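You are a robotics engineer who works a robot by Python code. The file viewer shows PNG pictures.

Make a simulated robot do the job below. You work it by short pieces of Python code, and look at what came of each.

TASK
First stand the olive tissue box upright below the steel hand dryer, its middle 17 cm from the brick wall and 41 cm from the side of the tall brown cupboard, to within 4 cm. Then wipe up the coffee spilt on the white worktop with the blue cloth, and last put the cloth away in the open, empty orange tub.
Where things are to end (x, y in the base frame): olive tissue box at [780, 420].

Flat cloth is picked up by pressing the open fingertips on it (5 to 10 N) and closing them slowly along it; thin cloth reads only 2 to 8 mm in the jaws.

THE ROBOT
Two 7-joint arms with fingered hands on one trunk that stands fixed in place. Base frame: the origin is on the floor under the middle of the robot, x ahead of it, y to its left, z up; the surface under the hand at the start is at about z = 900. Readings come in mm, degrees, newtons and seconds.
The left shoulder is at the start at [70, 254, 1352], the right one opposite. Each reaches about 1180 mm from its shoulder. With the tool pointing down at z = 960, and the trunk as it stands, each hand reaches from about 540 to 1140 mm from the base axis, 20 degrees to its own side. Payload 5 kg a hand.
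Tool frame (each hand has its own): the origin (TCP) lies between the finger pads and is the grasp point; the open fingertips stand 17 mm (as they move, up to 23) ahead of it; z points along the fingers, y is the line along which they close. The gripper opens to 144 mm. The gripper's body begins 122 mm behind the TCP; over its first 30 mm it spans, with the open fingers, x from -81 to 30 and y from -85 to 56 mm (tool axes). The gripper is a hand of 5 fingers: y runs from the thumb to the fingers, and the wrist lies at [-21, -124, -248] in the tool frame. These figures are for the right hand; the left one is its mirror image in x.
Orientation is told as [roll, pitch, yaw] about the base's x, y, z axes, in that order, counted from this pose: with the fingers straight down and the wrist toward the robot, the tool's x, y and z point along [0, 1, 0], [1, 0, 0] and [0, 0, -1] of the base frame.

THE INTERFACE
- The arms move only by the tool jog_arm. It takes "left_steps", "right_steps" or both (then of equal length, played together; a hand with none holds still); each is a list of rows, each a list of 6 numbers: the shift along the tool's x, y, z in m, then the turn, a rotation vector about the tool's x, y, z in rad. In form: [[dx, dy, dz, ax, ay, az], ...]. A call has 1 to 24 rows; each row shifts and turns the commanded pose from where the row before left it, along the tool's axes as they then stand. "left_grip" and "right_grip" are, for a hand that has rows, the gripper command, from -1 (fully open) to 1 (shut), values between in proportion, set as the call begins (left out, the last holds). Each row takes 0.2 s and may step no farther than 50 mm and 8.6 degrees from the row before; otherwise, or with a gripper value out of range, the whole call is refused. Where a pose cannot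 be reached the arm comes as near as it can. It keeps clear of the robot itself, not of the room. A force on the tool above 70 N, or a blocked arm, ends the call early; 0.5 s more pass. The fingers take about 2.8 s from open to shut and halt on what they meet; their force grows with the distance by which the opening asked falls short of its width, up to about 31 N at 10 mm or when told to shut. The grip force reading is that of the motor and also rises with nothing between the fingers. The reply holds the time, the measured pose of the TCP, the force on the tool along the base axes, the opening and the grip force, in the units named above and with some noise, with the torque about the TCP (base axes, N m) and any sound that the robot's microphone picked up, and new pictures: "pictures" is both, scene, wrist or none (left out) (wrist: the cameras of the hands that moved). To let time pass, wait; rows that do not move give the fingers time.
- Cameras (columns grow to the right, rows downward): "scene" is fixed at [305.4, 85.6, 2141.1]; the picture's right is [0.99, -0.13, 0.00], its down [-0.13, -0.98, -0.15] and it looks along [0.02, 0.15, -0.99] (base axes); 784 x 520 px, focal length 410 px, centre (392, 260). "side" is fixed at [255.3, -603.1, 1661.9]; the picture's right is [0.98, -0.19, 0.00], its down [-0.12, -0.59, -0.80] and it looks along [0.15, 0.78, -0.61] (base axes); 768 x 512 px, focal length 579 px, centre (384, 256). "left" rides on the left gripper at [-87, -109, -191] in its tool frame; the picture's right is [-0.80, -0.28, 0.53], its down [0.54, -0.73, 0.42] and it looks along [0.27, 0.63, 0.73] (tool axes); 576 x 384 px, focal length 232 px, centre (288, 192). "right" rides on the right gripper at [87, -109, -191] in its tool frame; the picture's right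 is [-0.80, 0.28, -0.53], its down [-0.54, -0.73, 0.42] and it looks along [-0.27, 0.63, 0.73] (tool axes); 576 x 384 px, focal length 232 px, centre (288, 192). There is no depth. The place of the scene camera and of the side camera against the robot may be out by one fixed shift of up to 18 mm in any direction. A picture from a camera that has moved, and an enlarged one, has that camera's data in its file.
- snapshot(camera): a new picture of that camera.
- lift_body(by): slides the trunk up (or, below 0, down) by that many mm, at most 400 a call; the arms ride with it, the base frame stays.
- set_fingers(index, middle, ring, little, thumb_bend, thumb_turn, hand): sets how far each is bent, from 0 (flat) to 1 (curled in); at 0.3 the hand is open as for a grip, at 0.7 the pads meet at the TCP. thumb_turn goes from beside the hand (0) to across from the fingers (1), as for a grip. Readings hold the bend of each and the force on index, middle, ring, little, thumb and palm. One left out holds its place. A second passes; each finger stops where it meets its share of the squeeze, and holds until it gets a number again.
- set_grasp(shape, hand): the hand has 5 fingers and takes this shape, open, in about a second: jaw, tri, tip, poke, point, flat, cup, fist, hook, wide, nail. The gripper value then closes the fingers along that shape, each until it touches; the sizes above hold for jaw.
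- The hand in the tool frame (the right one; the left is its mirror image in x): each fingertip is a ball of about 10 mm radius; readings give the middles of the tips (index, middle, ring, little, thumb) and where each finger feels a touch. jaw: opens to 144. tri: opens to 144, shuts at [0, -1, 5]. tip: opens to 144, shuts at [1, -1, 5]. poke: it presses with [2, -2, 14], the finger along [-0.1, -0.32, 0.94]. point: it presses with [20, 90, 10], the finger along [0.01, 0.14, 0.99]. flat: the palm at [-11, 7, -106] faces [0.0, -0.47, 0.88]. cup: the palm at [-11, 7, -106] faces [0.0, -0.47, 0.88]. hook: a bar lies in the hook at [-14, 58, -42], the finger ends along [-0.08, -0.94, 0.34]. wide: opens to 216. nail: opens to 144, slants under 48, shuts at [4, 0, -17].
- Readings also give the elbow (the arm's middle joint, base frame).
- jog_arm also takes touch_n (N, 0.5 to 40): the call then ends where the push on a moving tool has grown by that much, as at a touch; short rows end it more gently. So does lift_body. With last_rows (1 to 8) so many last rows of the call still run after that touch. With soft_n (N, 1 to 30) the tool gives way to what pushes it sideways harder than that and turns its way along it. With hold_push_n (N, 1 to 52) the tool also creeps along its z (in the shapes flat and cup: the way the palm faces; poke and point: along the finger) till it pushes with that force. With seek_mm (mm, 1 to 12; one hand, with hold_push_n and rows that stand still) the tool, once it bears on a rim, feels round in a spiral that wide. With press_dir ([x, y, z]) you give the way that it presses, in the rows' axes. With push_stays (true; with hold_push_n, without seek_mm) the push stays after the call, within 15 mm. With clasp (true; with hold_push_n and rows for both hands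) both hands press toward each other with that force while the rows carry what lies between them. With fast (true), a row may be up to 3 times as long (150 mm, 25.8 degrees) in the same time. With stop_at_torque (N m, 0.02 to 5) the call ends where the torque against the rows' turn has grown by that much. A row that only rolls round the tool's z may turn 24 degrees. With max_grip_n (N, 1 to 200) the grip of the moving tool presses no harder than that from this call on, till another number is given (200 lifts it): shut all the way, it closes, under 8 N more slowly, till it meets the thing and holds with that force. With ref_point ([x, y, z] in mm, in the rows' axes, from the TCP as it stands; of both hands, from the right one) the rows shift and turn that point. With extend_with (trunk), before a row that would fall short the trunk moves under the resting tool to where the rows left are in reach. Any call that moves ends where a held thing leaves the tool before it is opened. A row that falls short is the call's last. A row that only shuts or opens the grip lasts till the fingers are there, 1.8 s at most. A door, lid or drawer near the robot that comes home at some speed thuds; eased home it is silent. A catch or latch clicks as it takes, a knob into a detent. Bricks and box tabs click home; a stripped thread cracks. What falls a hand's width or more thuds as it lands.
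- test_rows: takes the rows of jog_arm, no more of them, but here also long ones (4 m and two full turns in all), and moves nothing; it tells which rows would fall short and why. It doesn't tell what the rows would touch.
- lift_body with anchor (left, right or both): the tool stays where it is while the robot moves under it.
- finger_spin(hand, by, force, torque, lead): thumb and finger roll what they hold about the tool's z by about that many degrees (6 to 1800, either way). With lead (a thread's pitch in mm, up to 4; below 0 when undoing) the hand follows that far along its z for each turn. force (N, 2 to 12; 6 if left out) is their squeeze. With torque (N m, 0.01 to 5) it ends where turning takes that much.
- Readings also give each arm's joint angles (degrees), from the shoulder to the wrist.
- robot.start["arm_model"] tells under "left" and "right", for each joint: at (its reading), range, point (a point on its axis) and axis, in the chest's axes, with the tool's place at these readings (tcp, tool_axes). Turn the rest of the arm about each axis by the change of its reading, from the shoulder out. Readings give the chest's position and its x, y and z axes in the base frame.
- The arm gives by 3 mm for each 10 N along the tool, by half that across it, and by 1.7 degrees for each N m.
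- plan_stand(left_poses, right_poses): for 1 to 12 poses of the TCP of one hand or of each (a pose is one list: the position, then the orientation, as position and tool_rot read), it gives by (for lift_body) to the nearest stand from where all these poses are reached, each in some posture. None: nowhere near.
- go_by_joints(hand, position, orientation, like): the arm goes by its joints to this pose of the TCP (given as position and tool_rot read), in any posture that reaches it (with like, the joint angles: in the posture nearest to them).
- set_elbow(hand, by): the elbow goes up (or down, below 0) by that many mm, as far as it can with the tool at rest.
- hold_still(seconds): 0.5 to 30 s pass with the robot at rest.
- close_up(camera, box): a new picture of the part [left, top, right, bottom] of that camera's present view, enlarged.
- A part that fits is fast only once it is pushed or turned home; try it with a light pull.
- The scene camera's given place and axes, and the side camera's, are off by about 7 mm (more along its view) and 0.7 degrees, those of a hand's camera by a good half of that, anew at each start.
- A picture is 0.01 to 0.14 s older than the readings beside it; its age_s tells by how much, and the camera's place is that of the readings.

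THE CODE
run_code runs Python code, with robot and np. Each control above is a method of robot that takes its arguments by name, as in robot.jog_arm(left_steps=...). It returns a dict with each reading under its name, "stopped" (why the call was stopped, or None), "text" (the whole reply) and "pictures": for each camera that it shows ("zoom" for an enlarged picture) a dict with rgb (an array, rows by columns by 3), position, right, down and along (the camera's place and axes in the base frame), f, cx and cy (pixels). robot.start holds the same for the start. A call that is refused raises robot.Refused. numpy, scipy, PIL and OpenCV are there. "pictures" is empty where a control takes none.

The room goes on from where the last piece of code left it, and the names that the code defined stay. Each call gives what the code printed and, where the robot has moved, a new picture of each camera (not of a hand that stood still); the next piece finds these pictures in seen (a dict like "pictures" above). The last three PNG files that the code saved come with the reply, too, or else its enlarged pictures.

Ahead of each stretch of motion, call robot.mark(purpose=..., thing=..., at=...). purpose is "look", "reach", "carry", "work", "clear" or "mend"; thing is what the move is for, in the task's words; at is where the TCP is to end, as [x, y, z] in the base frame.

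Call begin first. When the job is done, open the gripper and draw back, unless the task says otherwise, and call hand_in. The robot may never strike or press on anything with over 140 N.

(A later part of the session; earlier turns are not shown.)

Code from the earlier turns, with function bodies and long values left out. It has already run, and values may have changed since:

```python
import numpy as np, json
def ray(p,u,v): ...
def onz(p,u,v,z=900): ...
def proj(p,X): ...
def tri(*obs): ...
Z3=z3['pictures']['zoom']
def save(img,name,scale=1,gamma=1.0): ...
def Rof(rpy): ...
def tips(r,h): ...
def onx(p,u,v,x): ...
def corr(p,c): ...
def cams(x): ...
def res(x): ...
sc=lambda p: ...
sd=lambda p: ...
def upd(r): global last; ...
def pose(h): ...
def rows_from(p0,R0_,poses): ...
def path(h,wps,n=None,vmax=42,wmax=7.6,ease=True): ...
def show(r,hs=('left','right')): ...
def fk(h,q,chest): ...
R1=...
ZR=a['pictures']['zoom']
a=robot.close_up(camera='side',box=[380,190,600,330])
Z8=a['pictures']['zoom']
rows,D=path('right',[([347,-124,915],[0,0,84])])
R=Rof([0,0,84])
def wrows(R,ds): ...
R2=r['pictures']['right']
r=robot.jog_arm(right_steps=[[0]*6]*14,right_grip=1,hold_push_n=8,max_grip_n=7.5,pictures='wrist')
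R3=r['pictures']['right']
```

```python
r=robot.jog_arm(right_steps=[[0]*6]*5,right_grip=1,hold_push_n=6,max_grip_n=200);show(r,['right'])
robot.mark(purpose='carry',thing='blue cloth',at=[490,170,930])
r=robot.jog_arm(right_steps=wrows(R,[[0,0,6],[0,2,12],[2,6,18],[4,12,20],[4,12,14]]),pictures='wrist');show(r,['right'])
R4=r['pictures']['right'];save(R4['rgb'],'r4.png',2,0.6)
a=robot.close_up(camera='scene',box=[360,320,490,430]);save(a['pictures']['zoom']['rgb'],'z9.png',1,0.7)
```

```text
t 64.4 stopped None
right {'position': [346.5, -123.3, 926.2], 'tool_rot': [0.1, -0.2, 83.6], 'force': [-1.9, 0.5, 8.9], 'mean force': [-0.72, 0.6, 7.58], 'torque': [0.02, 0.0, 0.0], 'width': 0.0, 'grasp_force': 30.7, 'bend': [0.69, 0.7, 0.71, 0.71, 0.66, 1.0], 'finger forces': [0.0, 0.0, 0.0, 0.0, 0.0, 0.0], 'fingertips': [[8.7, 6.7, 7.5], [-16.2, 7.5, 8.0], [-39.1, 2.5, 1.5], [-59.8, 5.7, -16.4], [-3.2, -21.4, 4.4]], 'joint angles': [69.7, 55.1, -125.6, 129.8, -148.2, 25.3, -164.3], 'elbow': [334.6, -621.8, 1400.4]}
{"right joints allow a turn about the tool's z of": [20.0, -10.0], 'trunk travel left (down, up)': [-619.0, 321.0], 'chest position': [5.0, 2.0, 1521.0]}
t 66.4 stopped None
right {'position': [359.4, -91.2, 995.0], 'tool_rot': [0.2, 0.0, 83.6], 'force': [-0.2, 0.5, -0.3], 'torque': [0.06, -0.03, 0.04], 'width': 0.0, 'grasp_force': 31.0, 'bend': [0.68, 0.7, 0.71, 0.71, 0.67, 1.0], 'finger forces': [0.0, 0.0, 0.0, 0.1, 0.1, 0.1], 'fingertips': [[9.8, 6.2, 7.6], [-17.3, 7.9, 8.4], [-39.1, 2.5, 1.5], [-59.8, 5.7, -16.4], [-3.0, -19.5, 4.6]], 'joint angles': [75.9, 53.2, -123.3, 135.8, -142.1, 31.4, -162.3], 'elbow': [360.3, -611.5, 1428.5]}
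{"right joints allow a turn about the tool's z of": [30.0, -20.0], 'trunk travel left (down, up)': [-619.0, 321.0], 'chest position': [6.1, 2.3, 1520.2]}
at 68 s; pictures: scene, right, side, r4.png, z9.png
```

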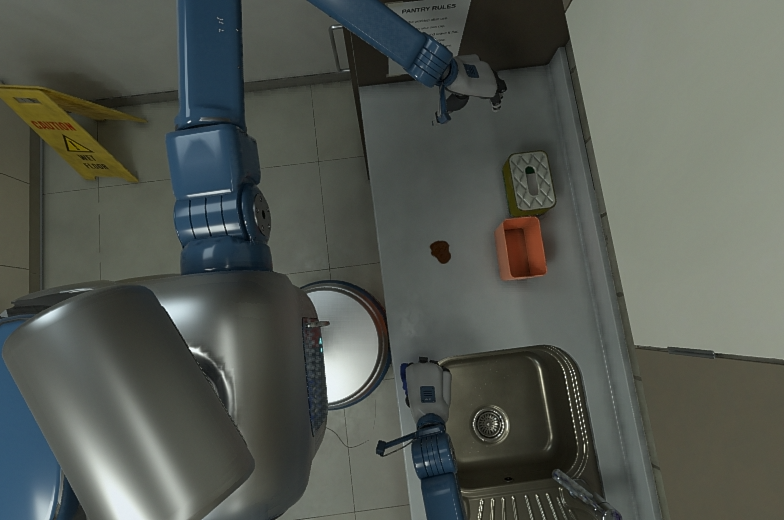

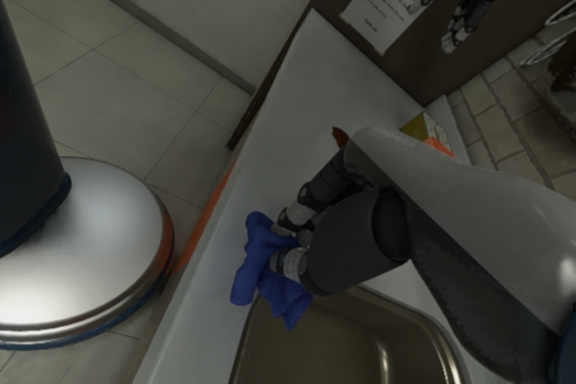

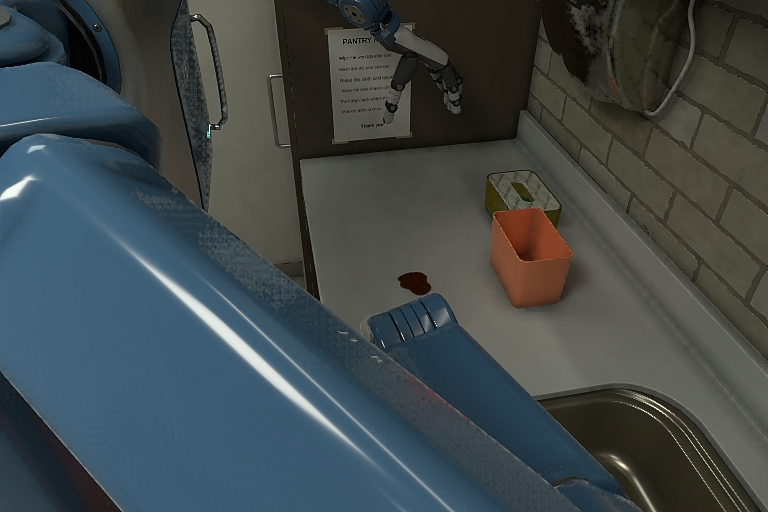

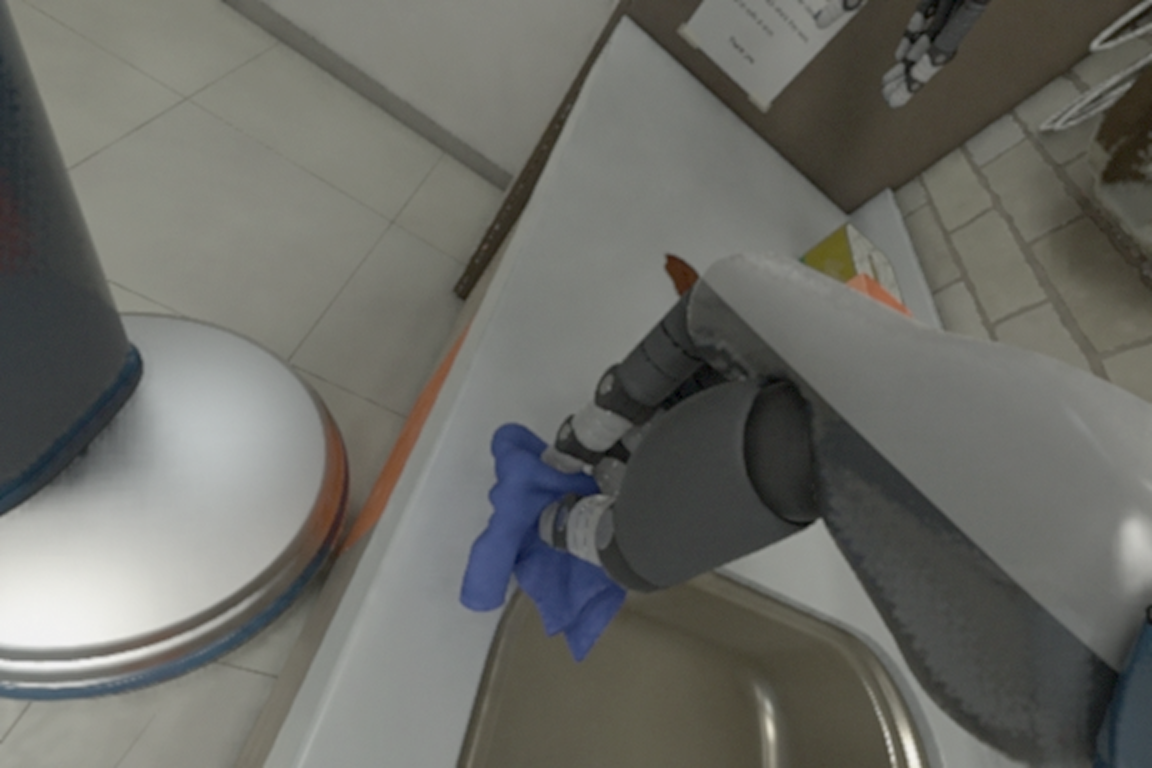

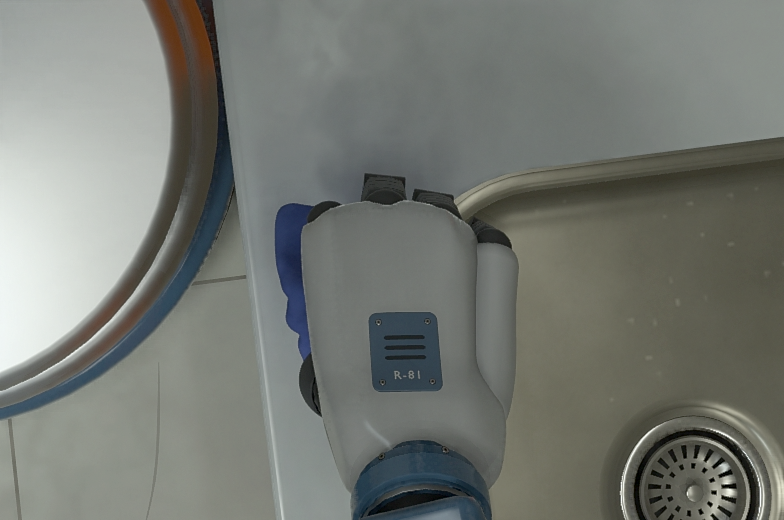

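```python
print('spill by side',[onz(sd(Z8),u,v) for u,v in [(62,322),(125,298),(165,314),(180,355),(143,380),(72,349)]])
rows,D=path('right',[([440,40,1000],[0,0,82]),([484,135,965],[0,0,80]),([488,165,940],[0,0,80])],vmax=38)
R=Rof([0,0,80])
t=robot.test_rows(right_steps=rows+wrows(R,[[0,10,-18],[0,180,0],[0,-180,0]]))['text'];print(len(rows),t)
if 'every row' in t:
    r=robot.jog_arm(right_steps=rows);show(r,['right'])
    r=robot.jog_arm(right_steps=wrows(R,[[0,2,-3.5]]*8),touch_n=4,pictures='wrist');show(r,['right'])
    R5=r['pictures']['right'];save(R5['rgb'],'r5.png',2,0.6)
```

```text
spill by side [array([460.3, 280.7, 900. ]), array([501.8, 295.1, 900. ]), array([521.4, 276. , 900. ]), array([520.6, 238.4, 900. ]), array([494.4, 221.5, 900. ]), array([460.7, 255.8, 900. ])]
10 every row is in reach
right fingertips at the last pose, as now bent (base frame): [[477.0, 182.0, 914.0], [504.0, 180.0, 913.0], [525.0, 171.0, 920.0], [546.0, 170.0, 938.0], [486.0, 154.0, 916.0]]
t 72.9 stopped None
right {'position': [485.1, 164.2, 939.5], 'tool_rot': [-0.1, 0.4, 80.5], 'force': [0.6, -0.3, 1.5], 'torque': [0.05, 0.01, 0.01], 'width': 0.0, 'grasp_force': 31.1, 'bend': [0.68, 0.69, 0.71, 0.71, 0.67, 1.0], 'finger forces': [0.0, 0.0, 0.0, 0.0, 0.1, 0.0], 'fingertips': [[9.8, 6.2, 7.6], [-17.3, 7.9, 8.4], [-39.1, 2.5, 1.5], [-59.8, 5.7, -16.4], [-3.0, -19.5, 4.6]], 'joint angles': [70.2, 17.5, -112.2, 105.3, -134.5, 35.2, -153.0], 'elbow': [495.6, -365.4, 1354.9]}
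{"right joints allow a turn about the tool's z of": [360.0, -10.0], 'trunk travel left (down, up)': [-619.0, 321.0], 'chest position': [7.2, 4.5, 1522.9]}
t 74.5 stopped stopped in row 4 (right hand): the force on the tool changed by as much as was asked; the commanded pose now lies on the row's line, as far along as the tool got
right {'position': [485.3, 168.2, 933.4], 'tool_rot': [-0.2, 0.2, 80.5], 'force': [0.6, 0.3, 3.2], 'torque': [0.03, -0.04, 0.0], 'width': 0.0, 'grasp_force': 31.0, 'bend': [0.69, 0.69, 0.71, 0.71, 0.66, 1.0], 'finger forces': [0.0, 0.0, 0.1, 0.1, 0.0, 0.0], 'fingertips': [[9.8, 6.2, 7.6], [-17.3, 7.9, 8.4], [-39.1, 2.5, 1.5], [-59.8, 5.7, -16.4], [-3.0, -19.5, 4.6]], 'joint angles': [69.7, 17.0, -112.1, 104.4, -135.0, 34.9, -153.0], 'elbow': [494.5, -360.2, 1353.2]}
{"right joints allow a turn about the tool's z of": [360.0, -10.0], 'trunk travel left (down, up)': [-620.0, 320.0], 'chest position': [7.2, 4.4, 1522.8], 'stopped in row 4 (right hand)': "the force on the tool changed by as much as was asked; the commanded pose now lies on the row's line, as far along as the tool got"}
at 75 s; pictures: scene, right, side, r5.png
```

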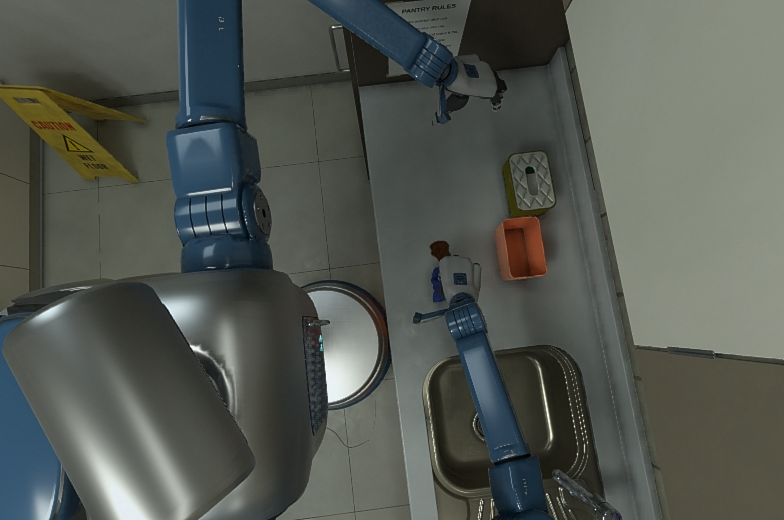

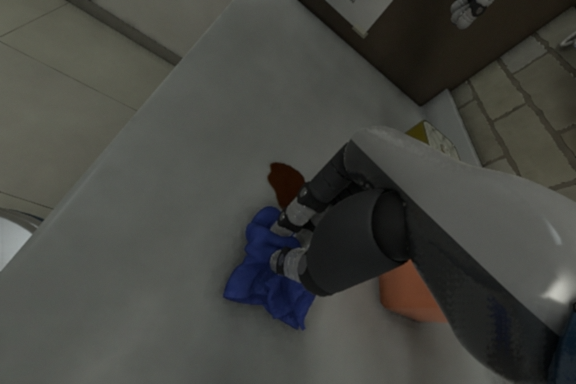

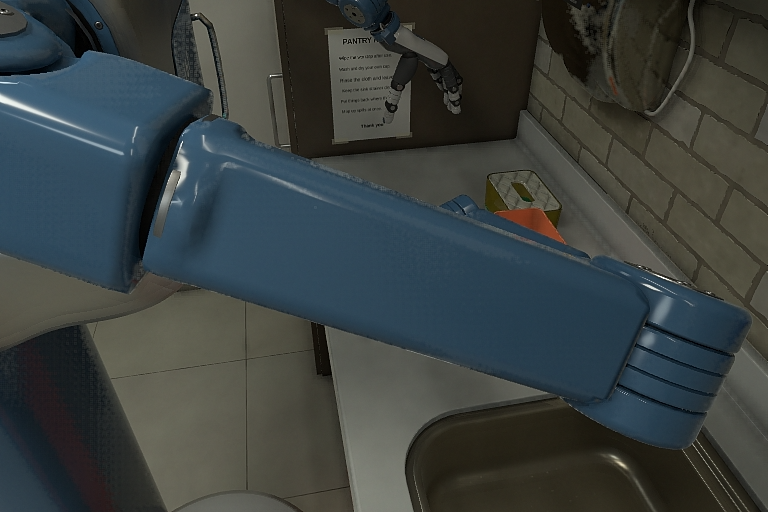

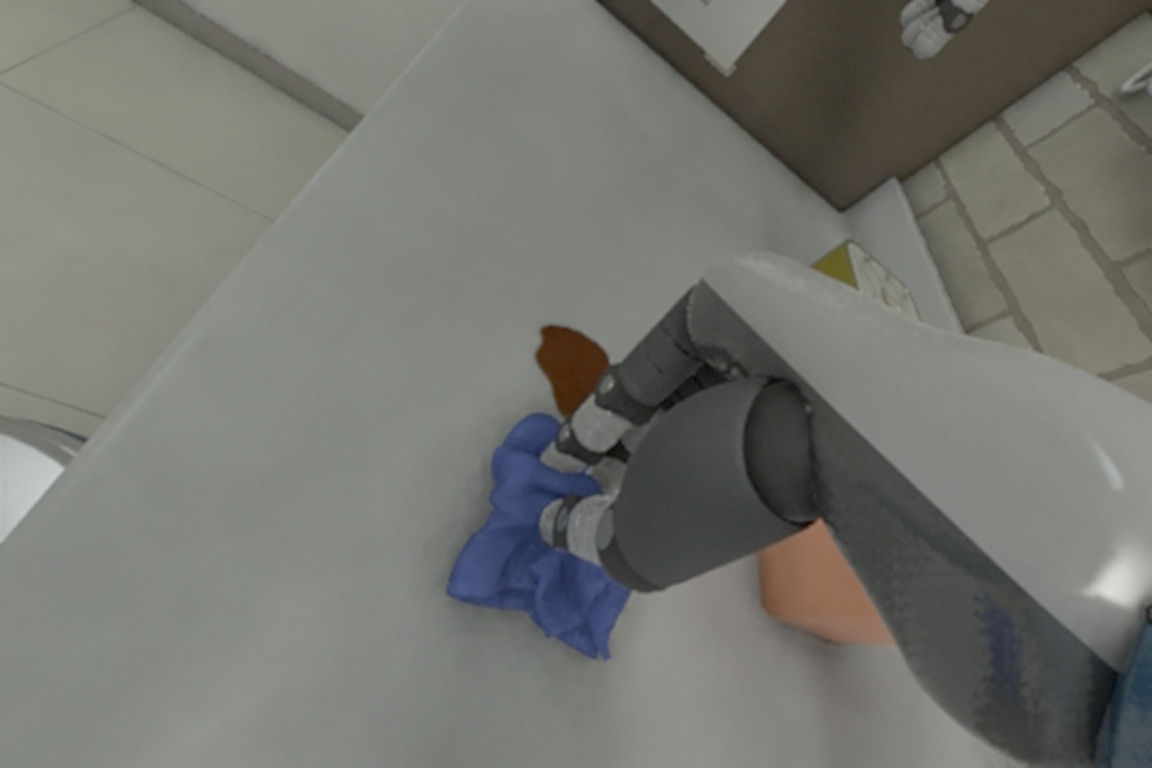

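```python
robot.mark(purpose='work',thing='coffee spilt on the white worktop',at=[488,355,930])
R=Rof([0,0,80.3])
ds=[[1,4,0],[1,8,0]]+[[0,11,0]]*15+[[0,7,0],[0,3,0]]
r=robot.jog_arm(right_steps=wrows(R,ds),hold_push_n=7,pictures='wrist');show(r,['right'])
R6=r['pictures']['right'];save(R6['rgb'],'r6.png',2,0.6)
a=robot.close_up(camera='scene',box=[380,190,530,300]);save(a['pictures']['zoom']['rgb'],'z9.png',1,0.7)
```

```text
t 80.4 stopped None
right {'position': [488.2, 354.7, 930.9], 'tool_rot': [-0.2, 0.5, 80.6], 'force': [-0.4, -3.1, 6.6], 'torque': [-0.13, 0.04, 0.05], 'width': 0.0, 'grasp_force': 30.8, 'bend': [0.69, 0.69, 0.71, 0.71, 0.66, 1.0], 'finger forces': [0.1, 0.0, 0.0, 0.0, 0.0, 0.1], 'fingertips': [[9.8, 6.2, 7.6], [-17.3, 7.9, 8.4], [-39.1, 2.5, 1.5], [-59.8, 5.7, -16.4], [-2.9, -20.5, 4.9]], 'joint angles': [67.9, -5.1, -110.2, 83.6, -127.6, 36.4, -154.0], 'elbow': [494.5, -181.9, 1339.2]}
{"right joints allow a turn about the tool's z of": [90.0, -10.0], 'trunk travel left (down, up)': [-620.0, 320.0], 'chest position': [6.4, 5.5, 1522.3]}
at 82 s; pictures: scene, right, side, r6.png, z9.png
```

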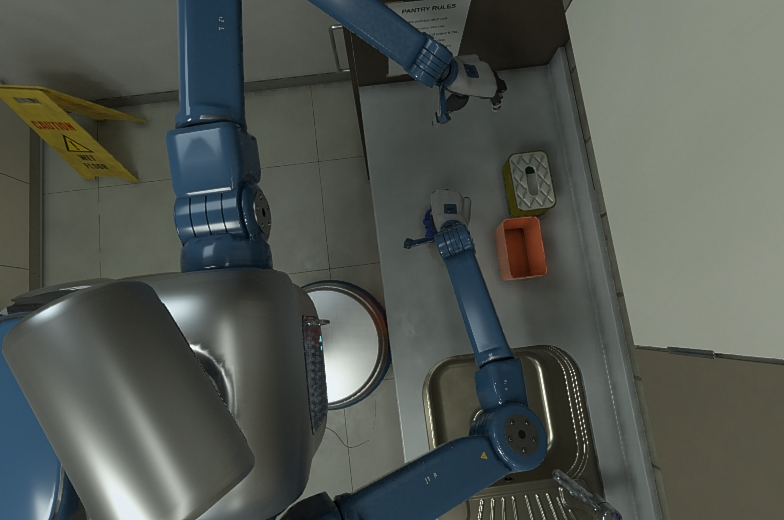

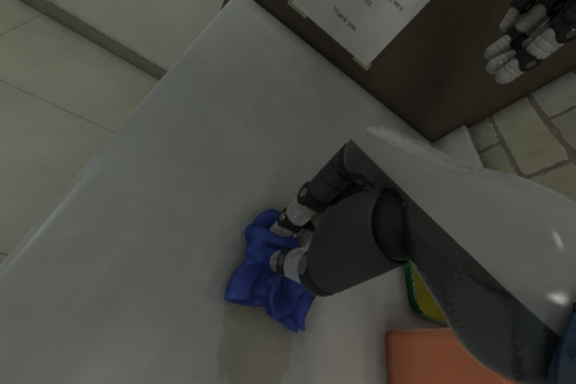

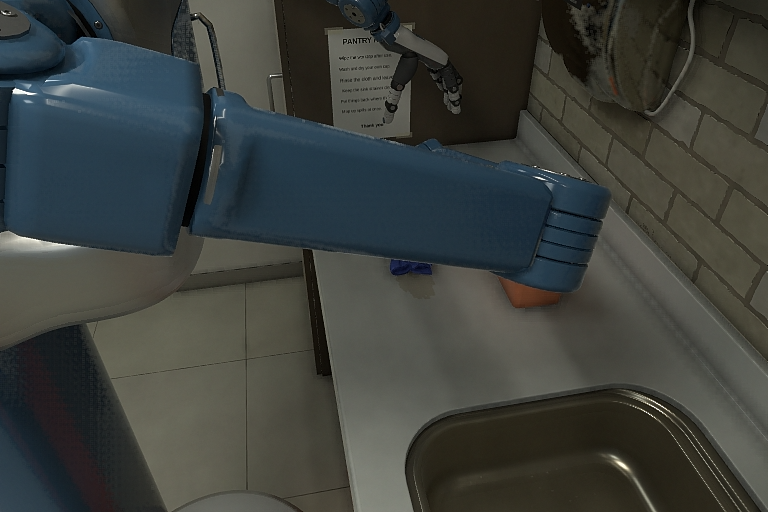

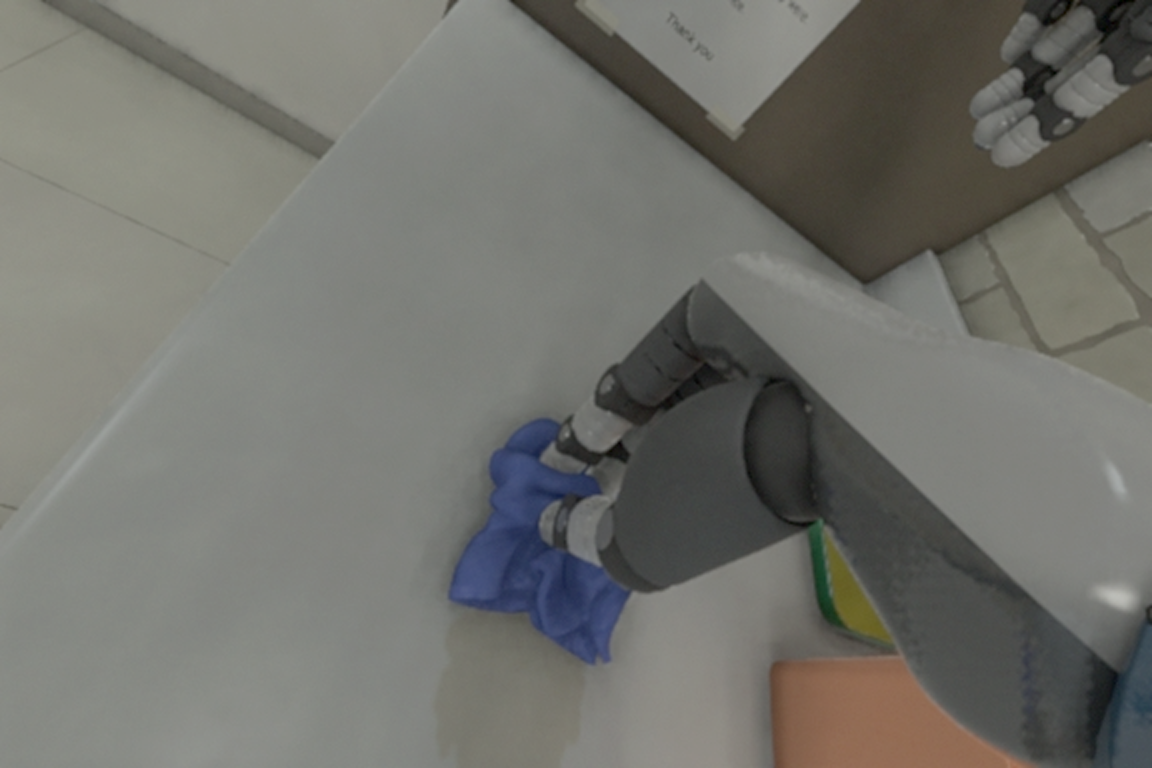

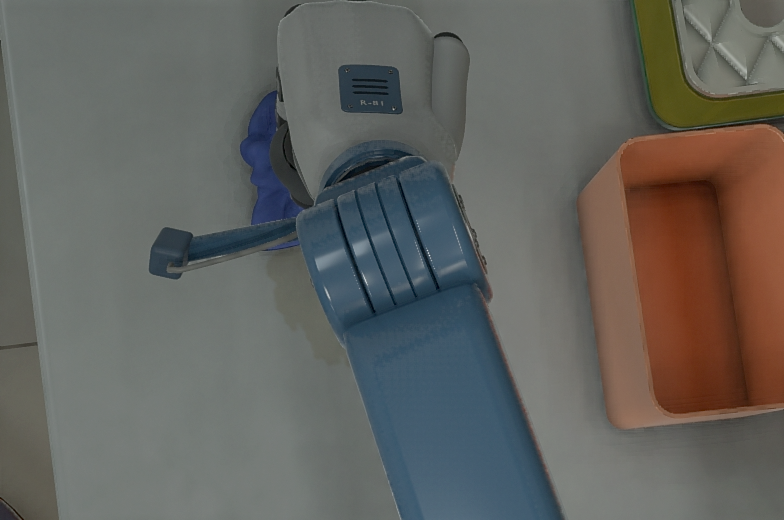

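```python
a=robot.close_up(camera='side',box=[360,240,480,320]);ZS=a['pictures']['zoom'];save(ZS['rgb'],'zs.png',1,0.7)
print([onz(R6,u/2,v/2) for u,v in [(450,620),(436,710),(445,760),(583,680),(578,740),(560,765)]])
robot.mark(purpose='work',thing='coffee spilt on the white worktop',at=[490,160,930])
ds=[[0,-4,0],[0,-8,0]]+[[0.1,-11.5,0]]*15+[[0,-7,0],[0,-3,0]]
r=robot.jog_arm(right_steps=wrows(R,ds),hold_push_n=8,pictures='wrist');show(r,['right'])
R7=r['pictures']['right'];save(R7['rgb'],'r7.png',2,0.6)
a=robot.close_up(camera='scene',box=[380,190,530,300]);save(a['pictures']['zoom']['rgb'],'z9.png',1,0.7)
```

```text
[array([455.1, 285.9, 900. ]), array([459.6, 253.6, 900. ]), array([468.6, 238.5, 900. ]), array([528. , 274.5, 900. ]), array([529.3, 251.3, 900. ]), array([521.5, 241.6, 900. ])]
t 88.6 stopped None
right {'position': [488.1, 162.5, 929.6], 'tool_rot': [-0.3, -0.3, 80.6], 'force': [-0.1, 3.8, 8.0], 'torque': [0.08, -0.12, 0.09], 'width': 0.0, 'grasp_force': 31.4, 'bend': [0.68, 0.69, 0.71, 0.71, 0.67, 1.0], 'finger forces': [0.1, 0.1, 0.1, 0.0, 0.1, 0.1], 'fingertips': [[9.8, 6.2, 7.6], [-17.3, 7.9, 8.4], [-39.1, 2.5, 1.5], [-59.8, 5.7, -16.4], [-3.3, -19.9, 4.5]], 'joint angles': [70.1, 17.6, -113.1, 104.4, -135.6, 33.4, -152.6], 'elbow': [494.4, -364.2, 1351.2]}
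{"right joints allow a turn about the tool's z of": [360.0, -10.0], 'trunk travel left (down, up)': [-620.0, 320.0], 'chest position': [5.9, 4.6, 1522.5]}
at 90 s; pictures: scene, right, side, zs.png, r7.png, z9.png
```

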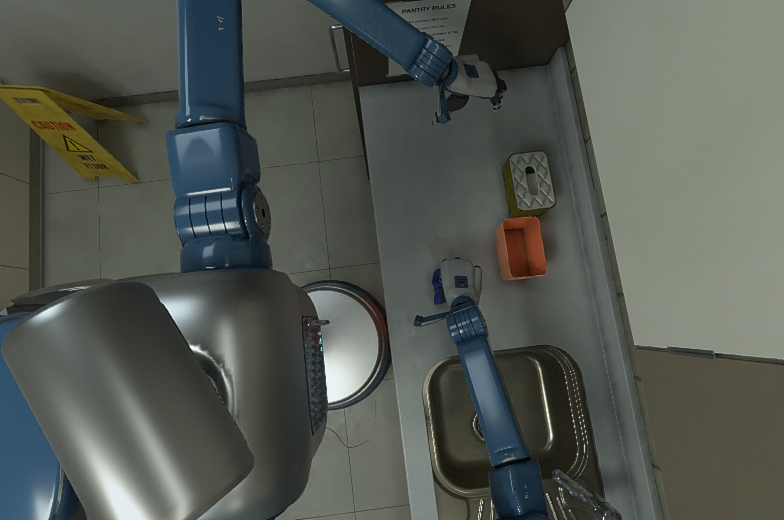

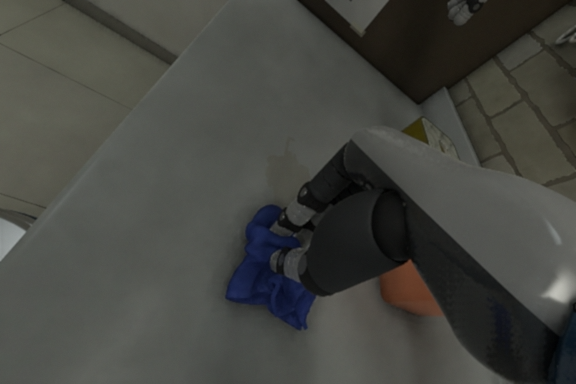

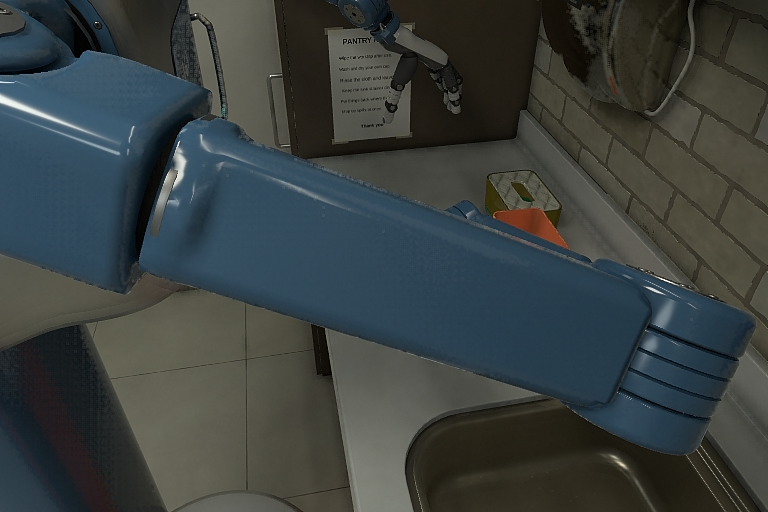

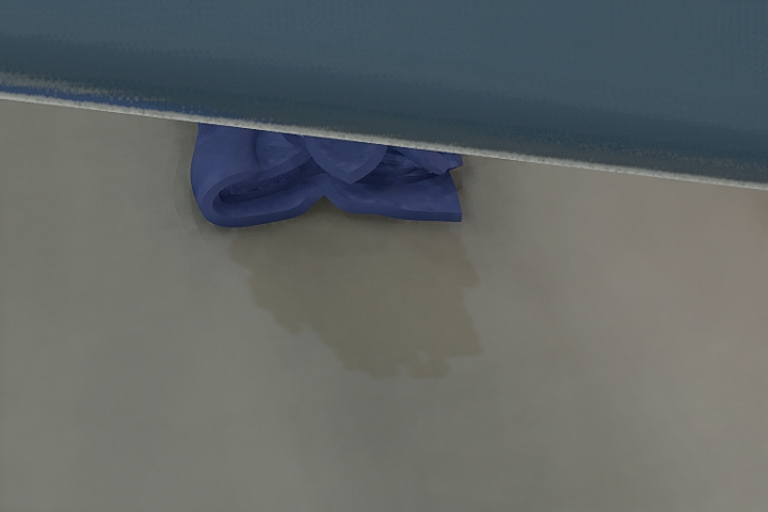

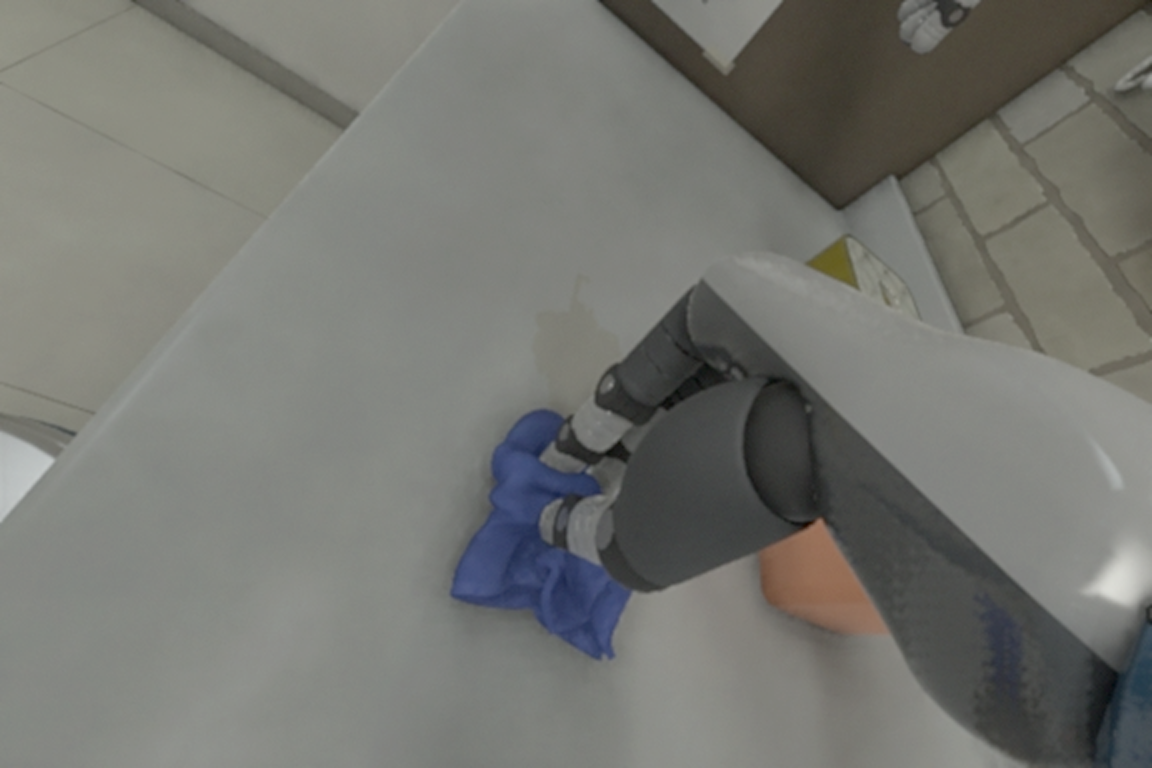

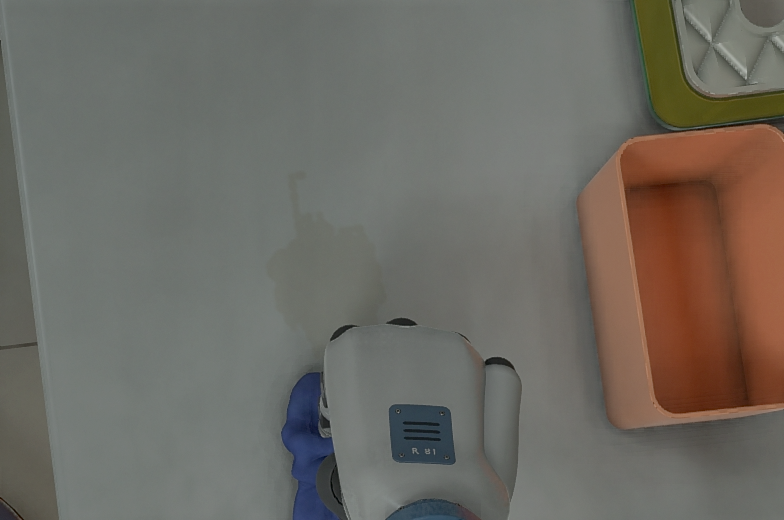

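```python
a=robot.close_up(camera='scene',box=[380,190,530,300]);ZF=a['pictures']['zoom']
print([onz(sc(ZF),u,v) for u,v in [(297,172),(267,265),(365,230),(385,295),(300,340)]])
robot.mark(purpose='work',thing='coffee spilt on the white worktop',at=[492,165,929])
ds=[[-1,4,0],[-2,8,0],[-2,11,0]]+[[0,11.5,0]]*16+[[1,8,0],[2,4,0]]
r=robot.jog_arm(right_steps=wrows(R,ds),hold_push_n=10,pictures='wrist');show(r,['right'])
R8=r['pictures']['right'];save(R8['rgb'],'r8.png',2,0.6)
ds=[[2,-4,0],[3,-8,0],[2,-11,0]]+[[0,-11.5,0]]*16+[[0,-8,0],[0,-4,0]]
if r['stopped'] is None:
    r=robot.jog_arm(right_steps=wrows(R,ds),hold_push_n=10,pictures='wrist');show(r,['right'])
    R9=r['pictures']['right'];save(R9['rgb'],'r9.png',2,0.6)
a=robot.close_up(camera='scene',box=[380,190,530,300]);ZF2=a['pictures']['zoom'];save(ZF2['rgb'],'z9.png',1,0.7)
```

```text
[array([484.9, 342.5, 900. ]), array([456.7, 283.7, 900. ]), array([523.4, 298.5, 900. ]), array([529.9, 254.3, 900. ]), array([470.9, 232.1, 900. ])]
t 97.4 stopped None
right {'position': [485.5, 380.0, 928.4], 'tool_rot': [-0.2, 0.0, 80.1], 'force': [-1.7, -3.5, 8.4], 'torque': [-0.09, -0.02, 0.0], 'width': 0.0, 'grasp_force': 31.1, 'bend': [0.69, 0.69, 0.71, 0.71, 0.66, 1.0], 'finger forces': [0.1, 0.0, 0.1, 0.0, 0.0, 0.0], 'fingertips': [[9.8, 6.2, 7.6], [-17.3, 7.9, 8.4], [-39.1, 2.5, 1.5], [-59.8, 5.7, -16.4], [-3.3, -19.9, 4.5]], 'joint angles': [67.6, -8.2, -110.6, 80.3, -127.1, 35.7, -153.6], 'elbow': [489.0, -153.5, 1336.8]}
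{"right joints allow a turn about the tool's z of": [80.0, -10.0], 'trunk travel left (down, up)': [-620.0, 320.0], 'chest position': [6.2, 5.0, 1522.5]}
t 102.9 stopped None
right {'position': [493.0, 163.6, 929.1], 'tool_rot': [-0.2, -0.5, 80.2], 'force': [0.5, 4.9, 9.6], 'torque': [0.13, -0.04, 0.06], 'width': 0.0, 'grasp_force': 30.4, 'bend': [0.69, 0.69, 0.71, 0.71, 0.67, 1.0], 'finger forces': [0.1, 0.1, 0.1, 0.1, 0.0, 0.0], 'fingertips': [[9.8, 6.2, 7.6], [-16.3, 9.7, 7.3], [-39.1, 2.5, 1.5], [-59.8, 5.7, -16.4], [-3.3, -19.9, 4.5]], 'joint angles': [70.5, 17.4, -113.5, 103.8, -135.6, 32.5, -152.1], 'elbow': [495.4, -362.1, 1357.0]}
{"right joints allow a turn about the tool's z of": [40.0, -10.0], 'trunk travel left (down, up)': [-620.0, 320.0], 'chest position': [6.3, 4.5, 1522.5]}
at 104 s; pictures: scene, right, side, r8.png, r9.png, z9.png
```

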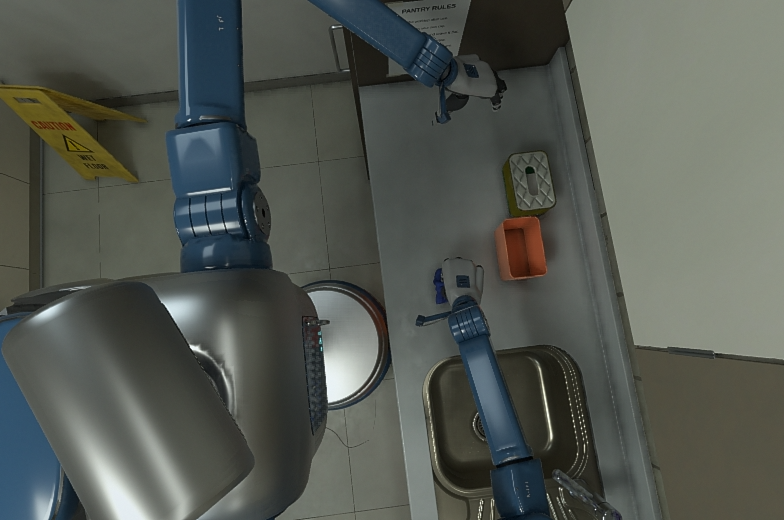

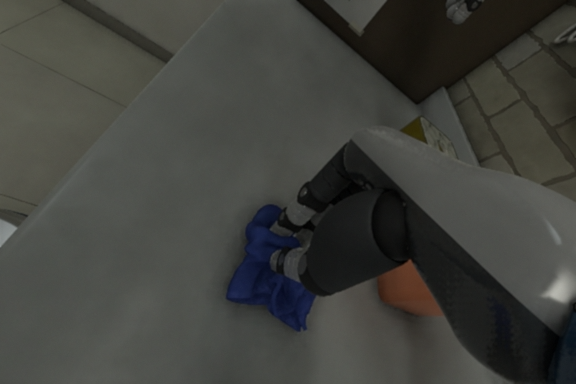

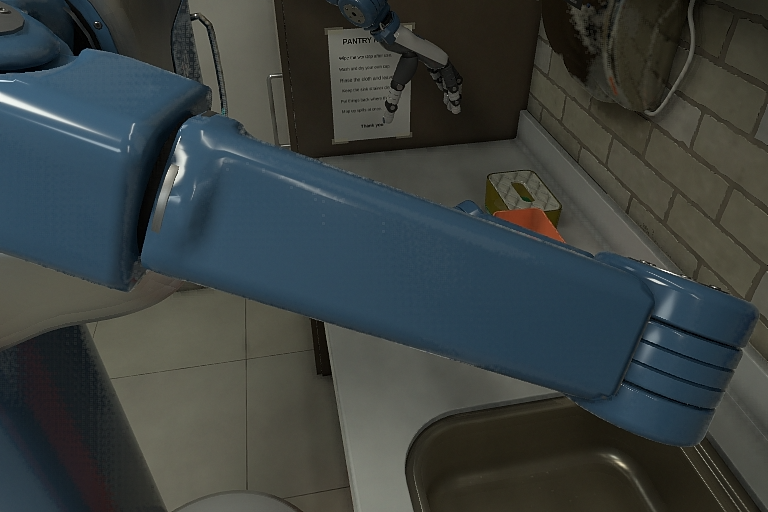

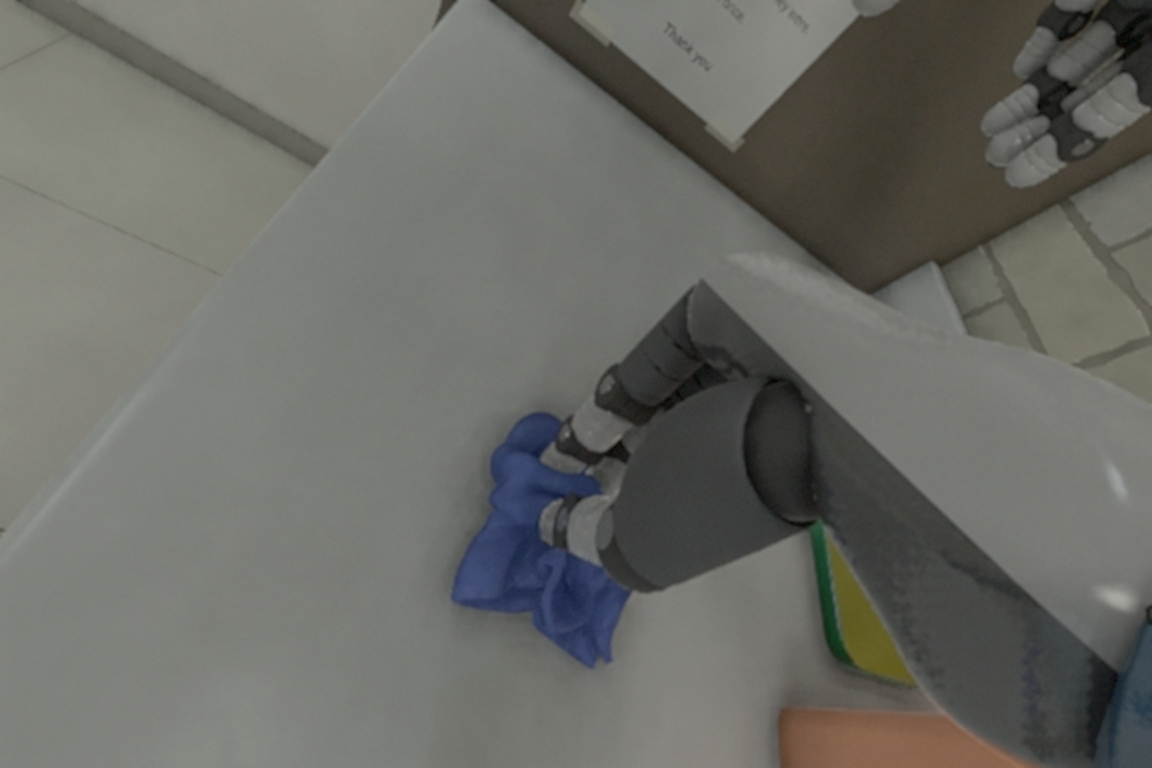

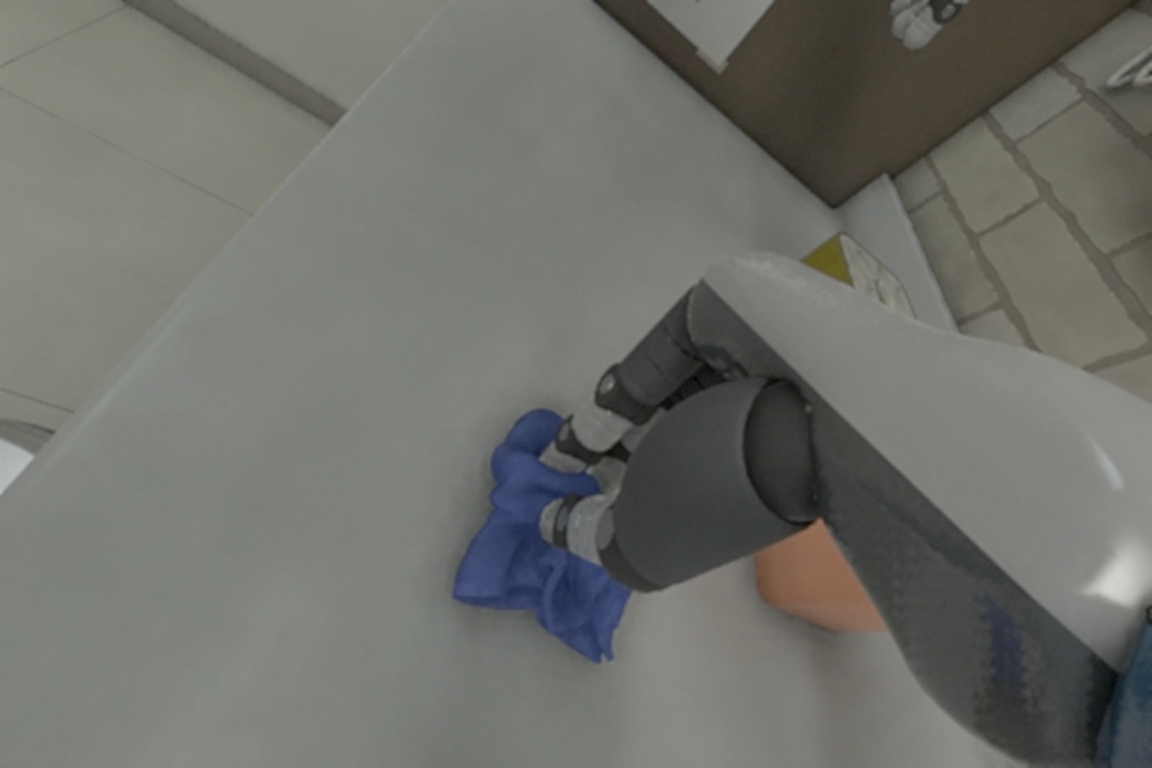

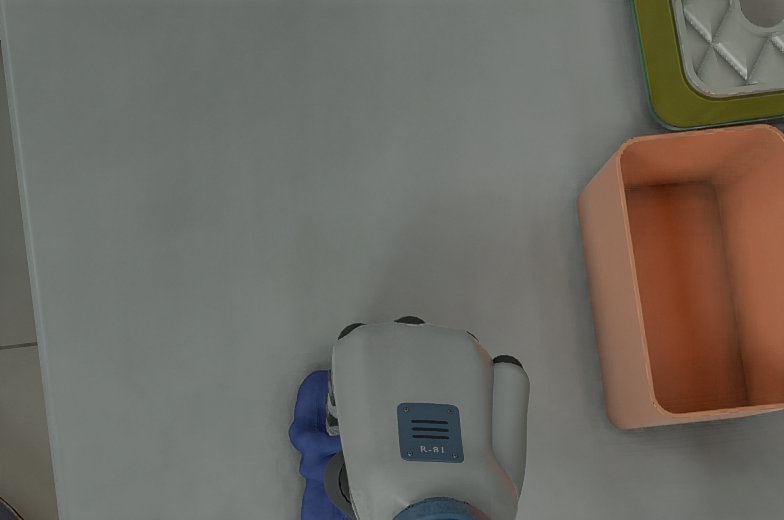

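```python
print('rim',[onz(sd(Z8),u,v,1012) for u,v in [(420,85),(530,75),(396,105),(480,245),(520,263),(655,249),(668,225),(568,86)]])
print('rim sc',[onz(sc(ZF2),u,v,1012) for u,v in [(640,137),(760,125),(620,160),(652,395),(675,418),(780,409)]])
robot.mark(purpose='carry',thing='blue cloth',at=[714,232,975])
rows,D=path('right',[([497,166,975],[0,0,76]),([570,195,1075],[0,0,45]),([712,232,1092],[0,0,0])],vmax=35,wmax=7.5)
print(D)
t=robot.test_rows(right_steps=rows+[[0,0,.06,0,0,0],[0,0,.06,0,0,0]])['text'];print(len(rows),t)
if 'every row' in t:
    r=robot.jog_arm(right_steps=rows,pictures='both');show(r,['right'])
    R10=r['pictures']['right'];save(R10['rgb'],'r10.png',2,0.6)
    a=robot.close_up(camera='scene',box=[390,190,600,330]);ZA2=a['pictures']['zoom'];save(ZA2['rgb'],'z9.png',1,0.7)
    a=robot.snapshot(camera='left');L8=a['pictures']['left'];save(L8['rgb'],'l8.png',2,0.6)
```

```text
rim [array([ 681.9,  320.3, 1012. ]), array([ 749.2,  317.8, 1012. ]), array([ 660.9,  303. , 1012. ]), array([ 659. ,  168.4, 1012. ]), array([ 673.6,  149.9, 1012. ]), array([ 747.6,  147.2, 1012. ]), array([ 763.5,  165.3, 1012. ]), array([ 766.4,  302.3, 1012. ])]
rim sc [array([ 676.2,  313.4, 1012. ]), array([ 748.8,  311.5, 1012. ]), array([ 661.9,  301.1, 1012. ]), array([ 657. ,  159.3, 1012. ]), array([ 668.1,  144.2, 1012. ]), array([ 730.1,  141.5, 1012. ])]
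[[ 493.4  163.9  942.3   -0.1   -0.3   79.3]
 [ 496.   165.5  968.4   -0.    -0.    76.9]
 [ 504.2  169.5  999.9    0.     0.    71.6]
 [ 519.1  175.8 1028.2    0.     0.    64.9]
 [ 536.5  182.8 1050.9    0.     0.    57.8]
 [ 554.7  189.7 1067.3    0.     0.    50.8]
 [ 573.4  196.1 1075.9    0.     0.    43.7]
 [ 593.   202.2 1080.5    0.     0.    36.7]
 [ 613.7  208.3 1084.3    0.     0.    29.6]
 [ 635.4  214.1 1087.5    0.     0.    22.6]
 [ 658.2  219.9 1089.8    0.     0.    15.5]
 [ 682.   225.5 1091.3    0.     0.     8.5]
 [ 701.8  229.9 1091.9    0.     0.     2.8]
 [ 712.   232.  1092.     0.     0.     0. ]]
14 every row is in reach
right fingertips at the last pose, as now bent (base frame): [[718.0, 239.0, 960.0], [721.0, 212.0, 959.0], [715.0, 190.0, 966.0], [718.0, 170.0, 984.0], [692.0, 226.0, 962.0]]
t 109.2 stopped None
right {'position': [711.6, 229.2, 1087.6], 'tool_rot': [-0.4, 0.2, 0.1], 'force': [-0.8, 0.0, -0.2], 'torque': [-0.05, 0.02, 0.14], 'width': 0.0, 'grasp_force': 30.2, 'bend': [0.71, 0.67, 0.71, 0.71, 0.68, 1.0], 'finger forces': [0.0, 0.1, 0.1, 0.0, 0.1, 0.0], 'fingertips': [[7.0, 1.0, 4.5], [-17.5, 11.1, 9.1], [-38.1, 4.6, 1.2], [-59.8, 5.7, -16.4], [-13.9, -19.7, 4.2]], 'joint angles': [71.4, 0.4, -91.0, 85.1, -145.6, 85.0, -92.4], 'elbow': [511.6, -222.3, 1370.6]}
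{"right joints allow a turn about the tool's z of": [70.0, -60.0], 'trunk travel left (down, up)': [-620.0, 320.0], 'chest position': [6.8, 5.5, 1521.8]}
at 111 s; pictures: scene, right, side, r10.png, z9.png, l8.png
```

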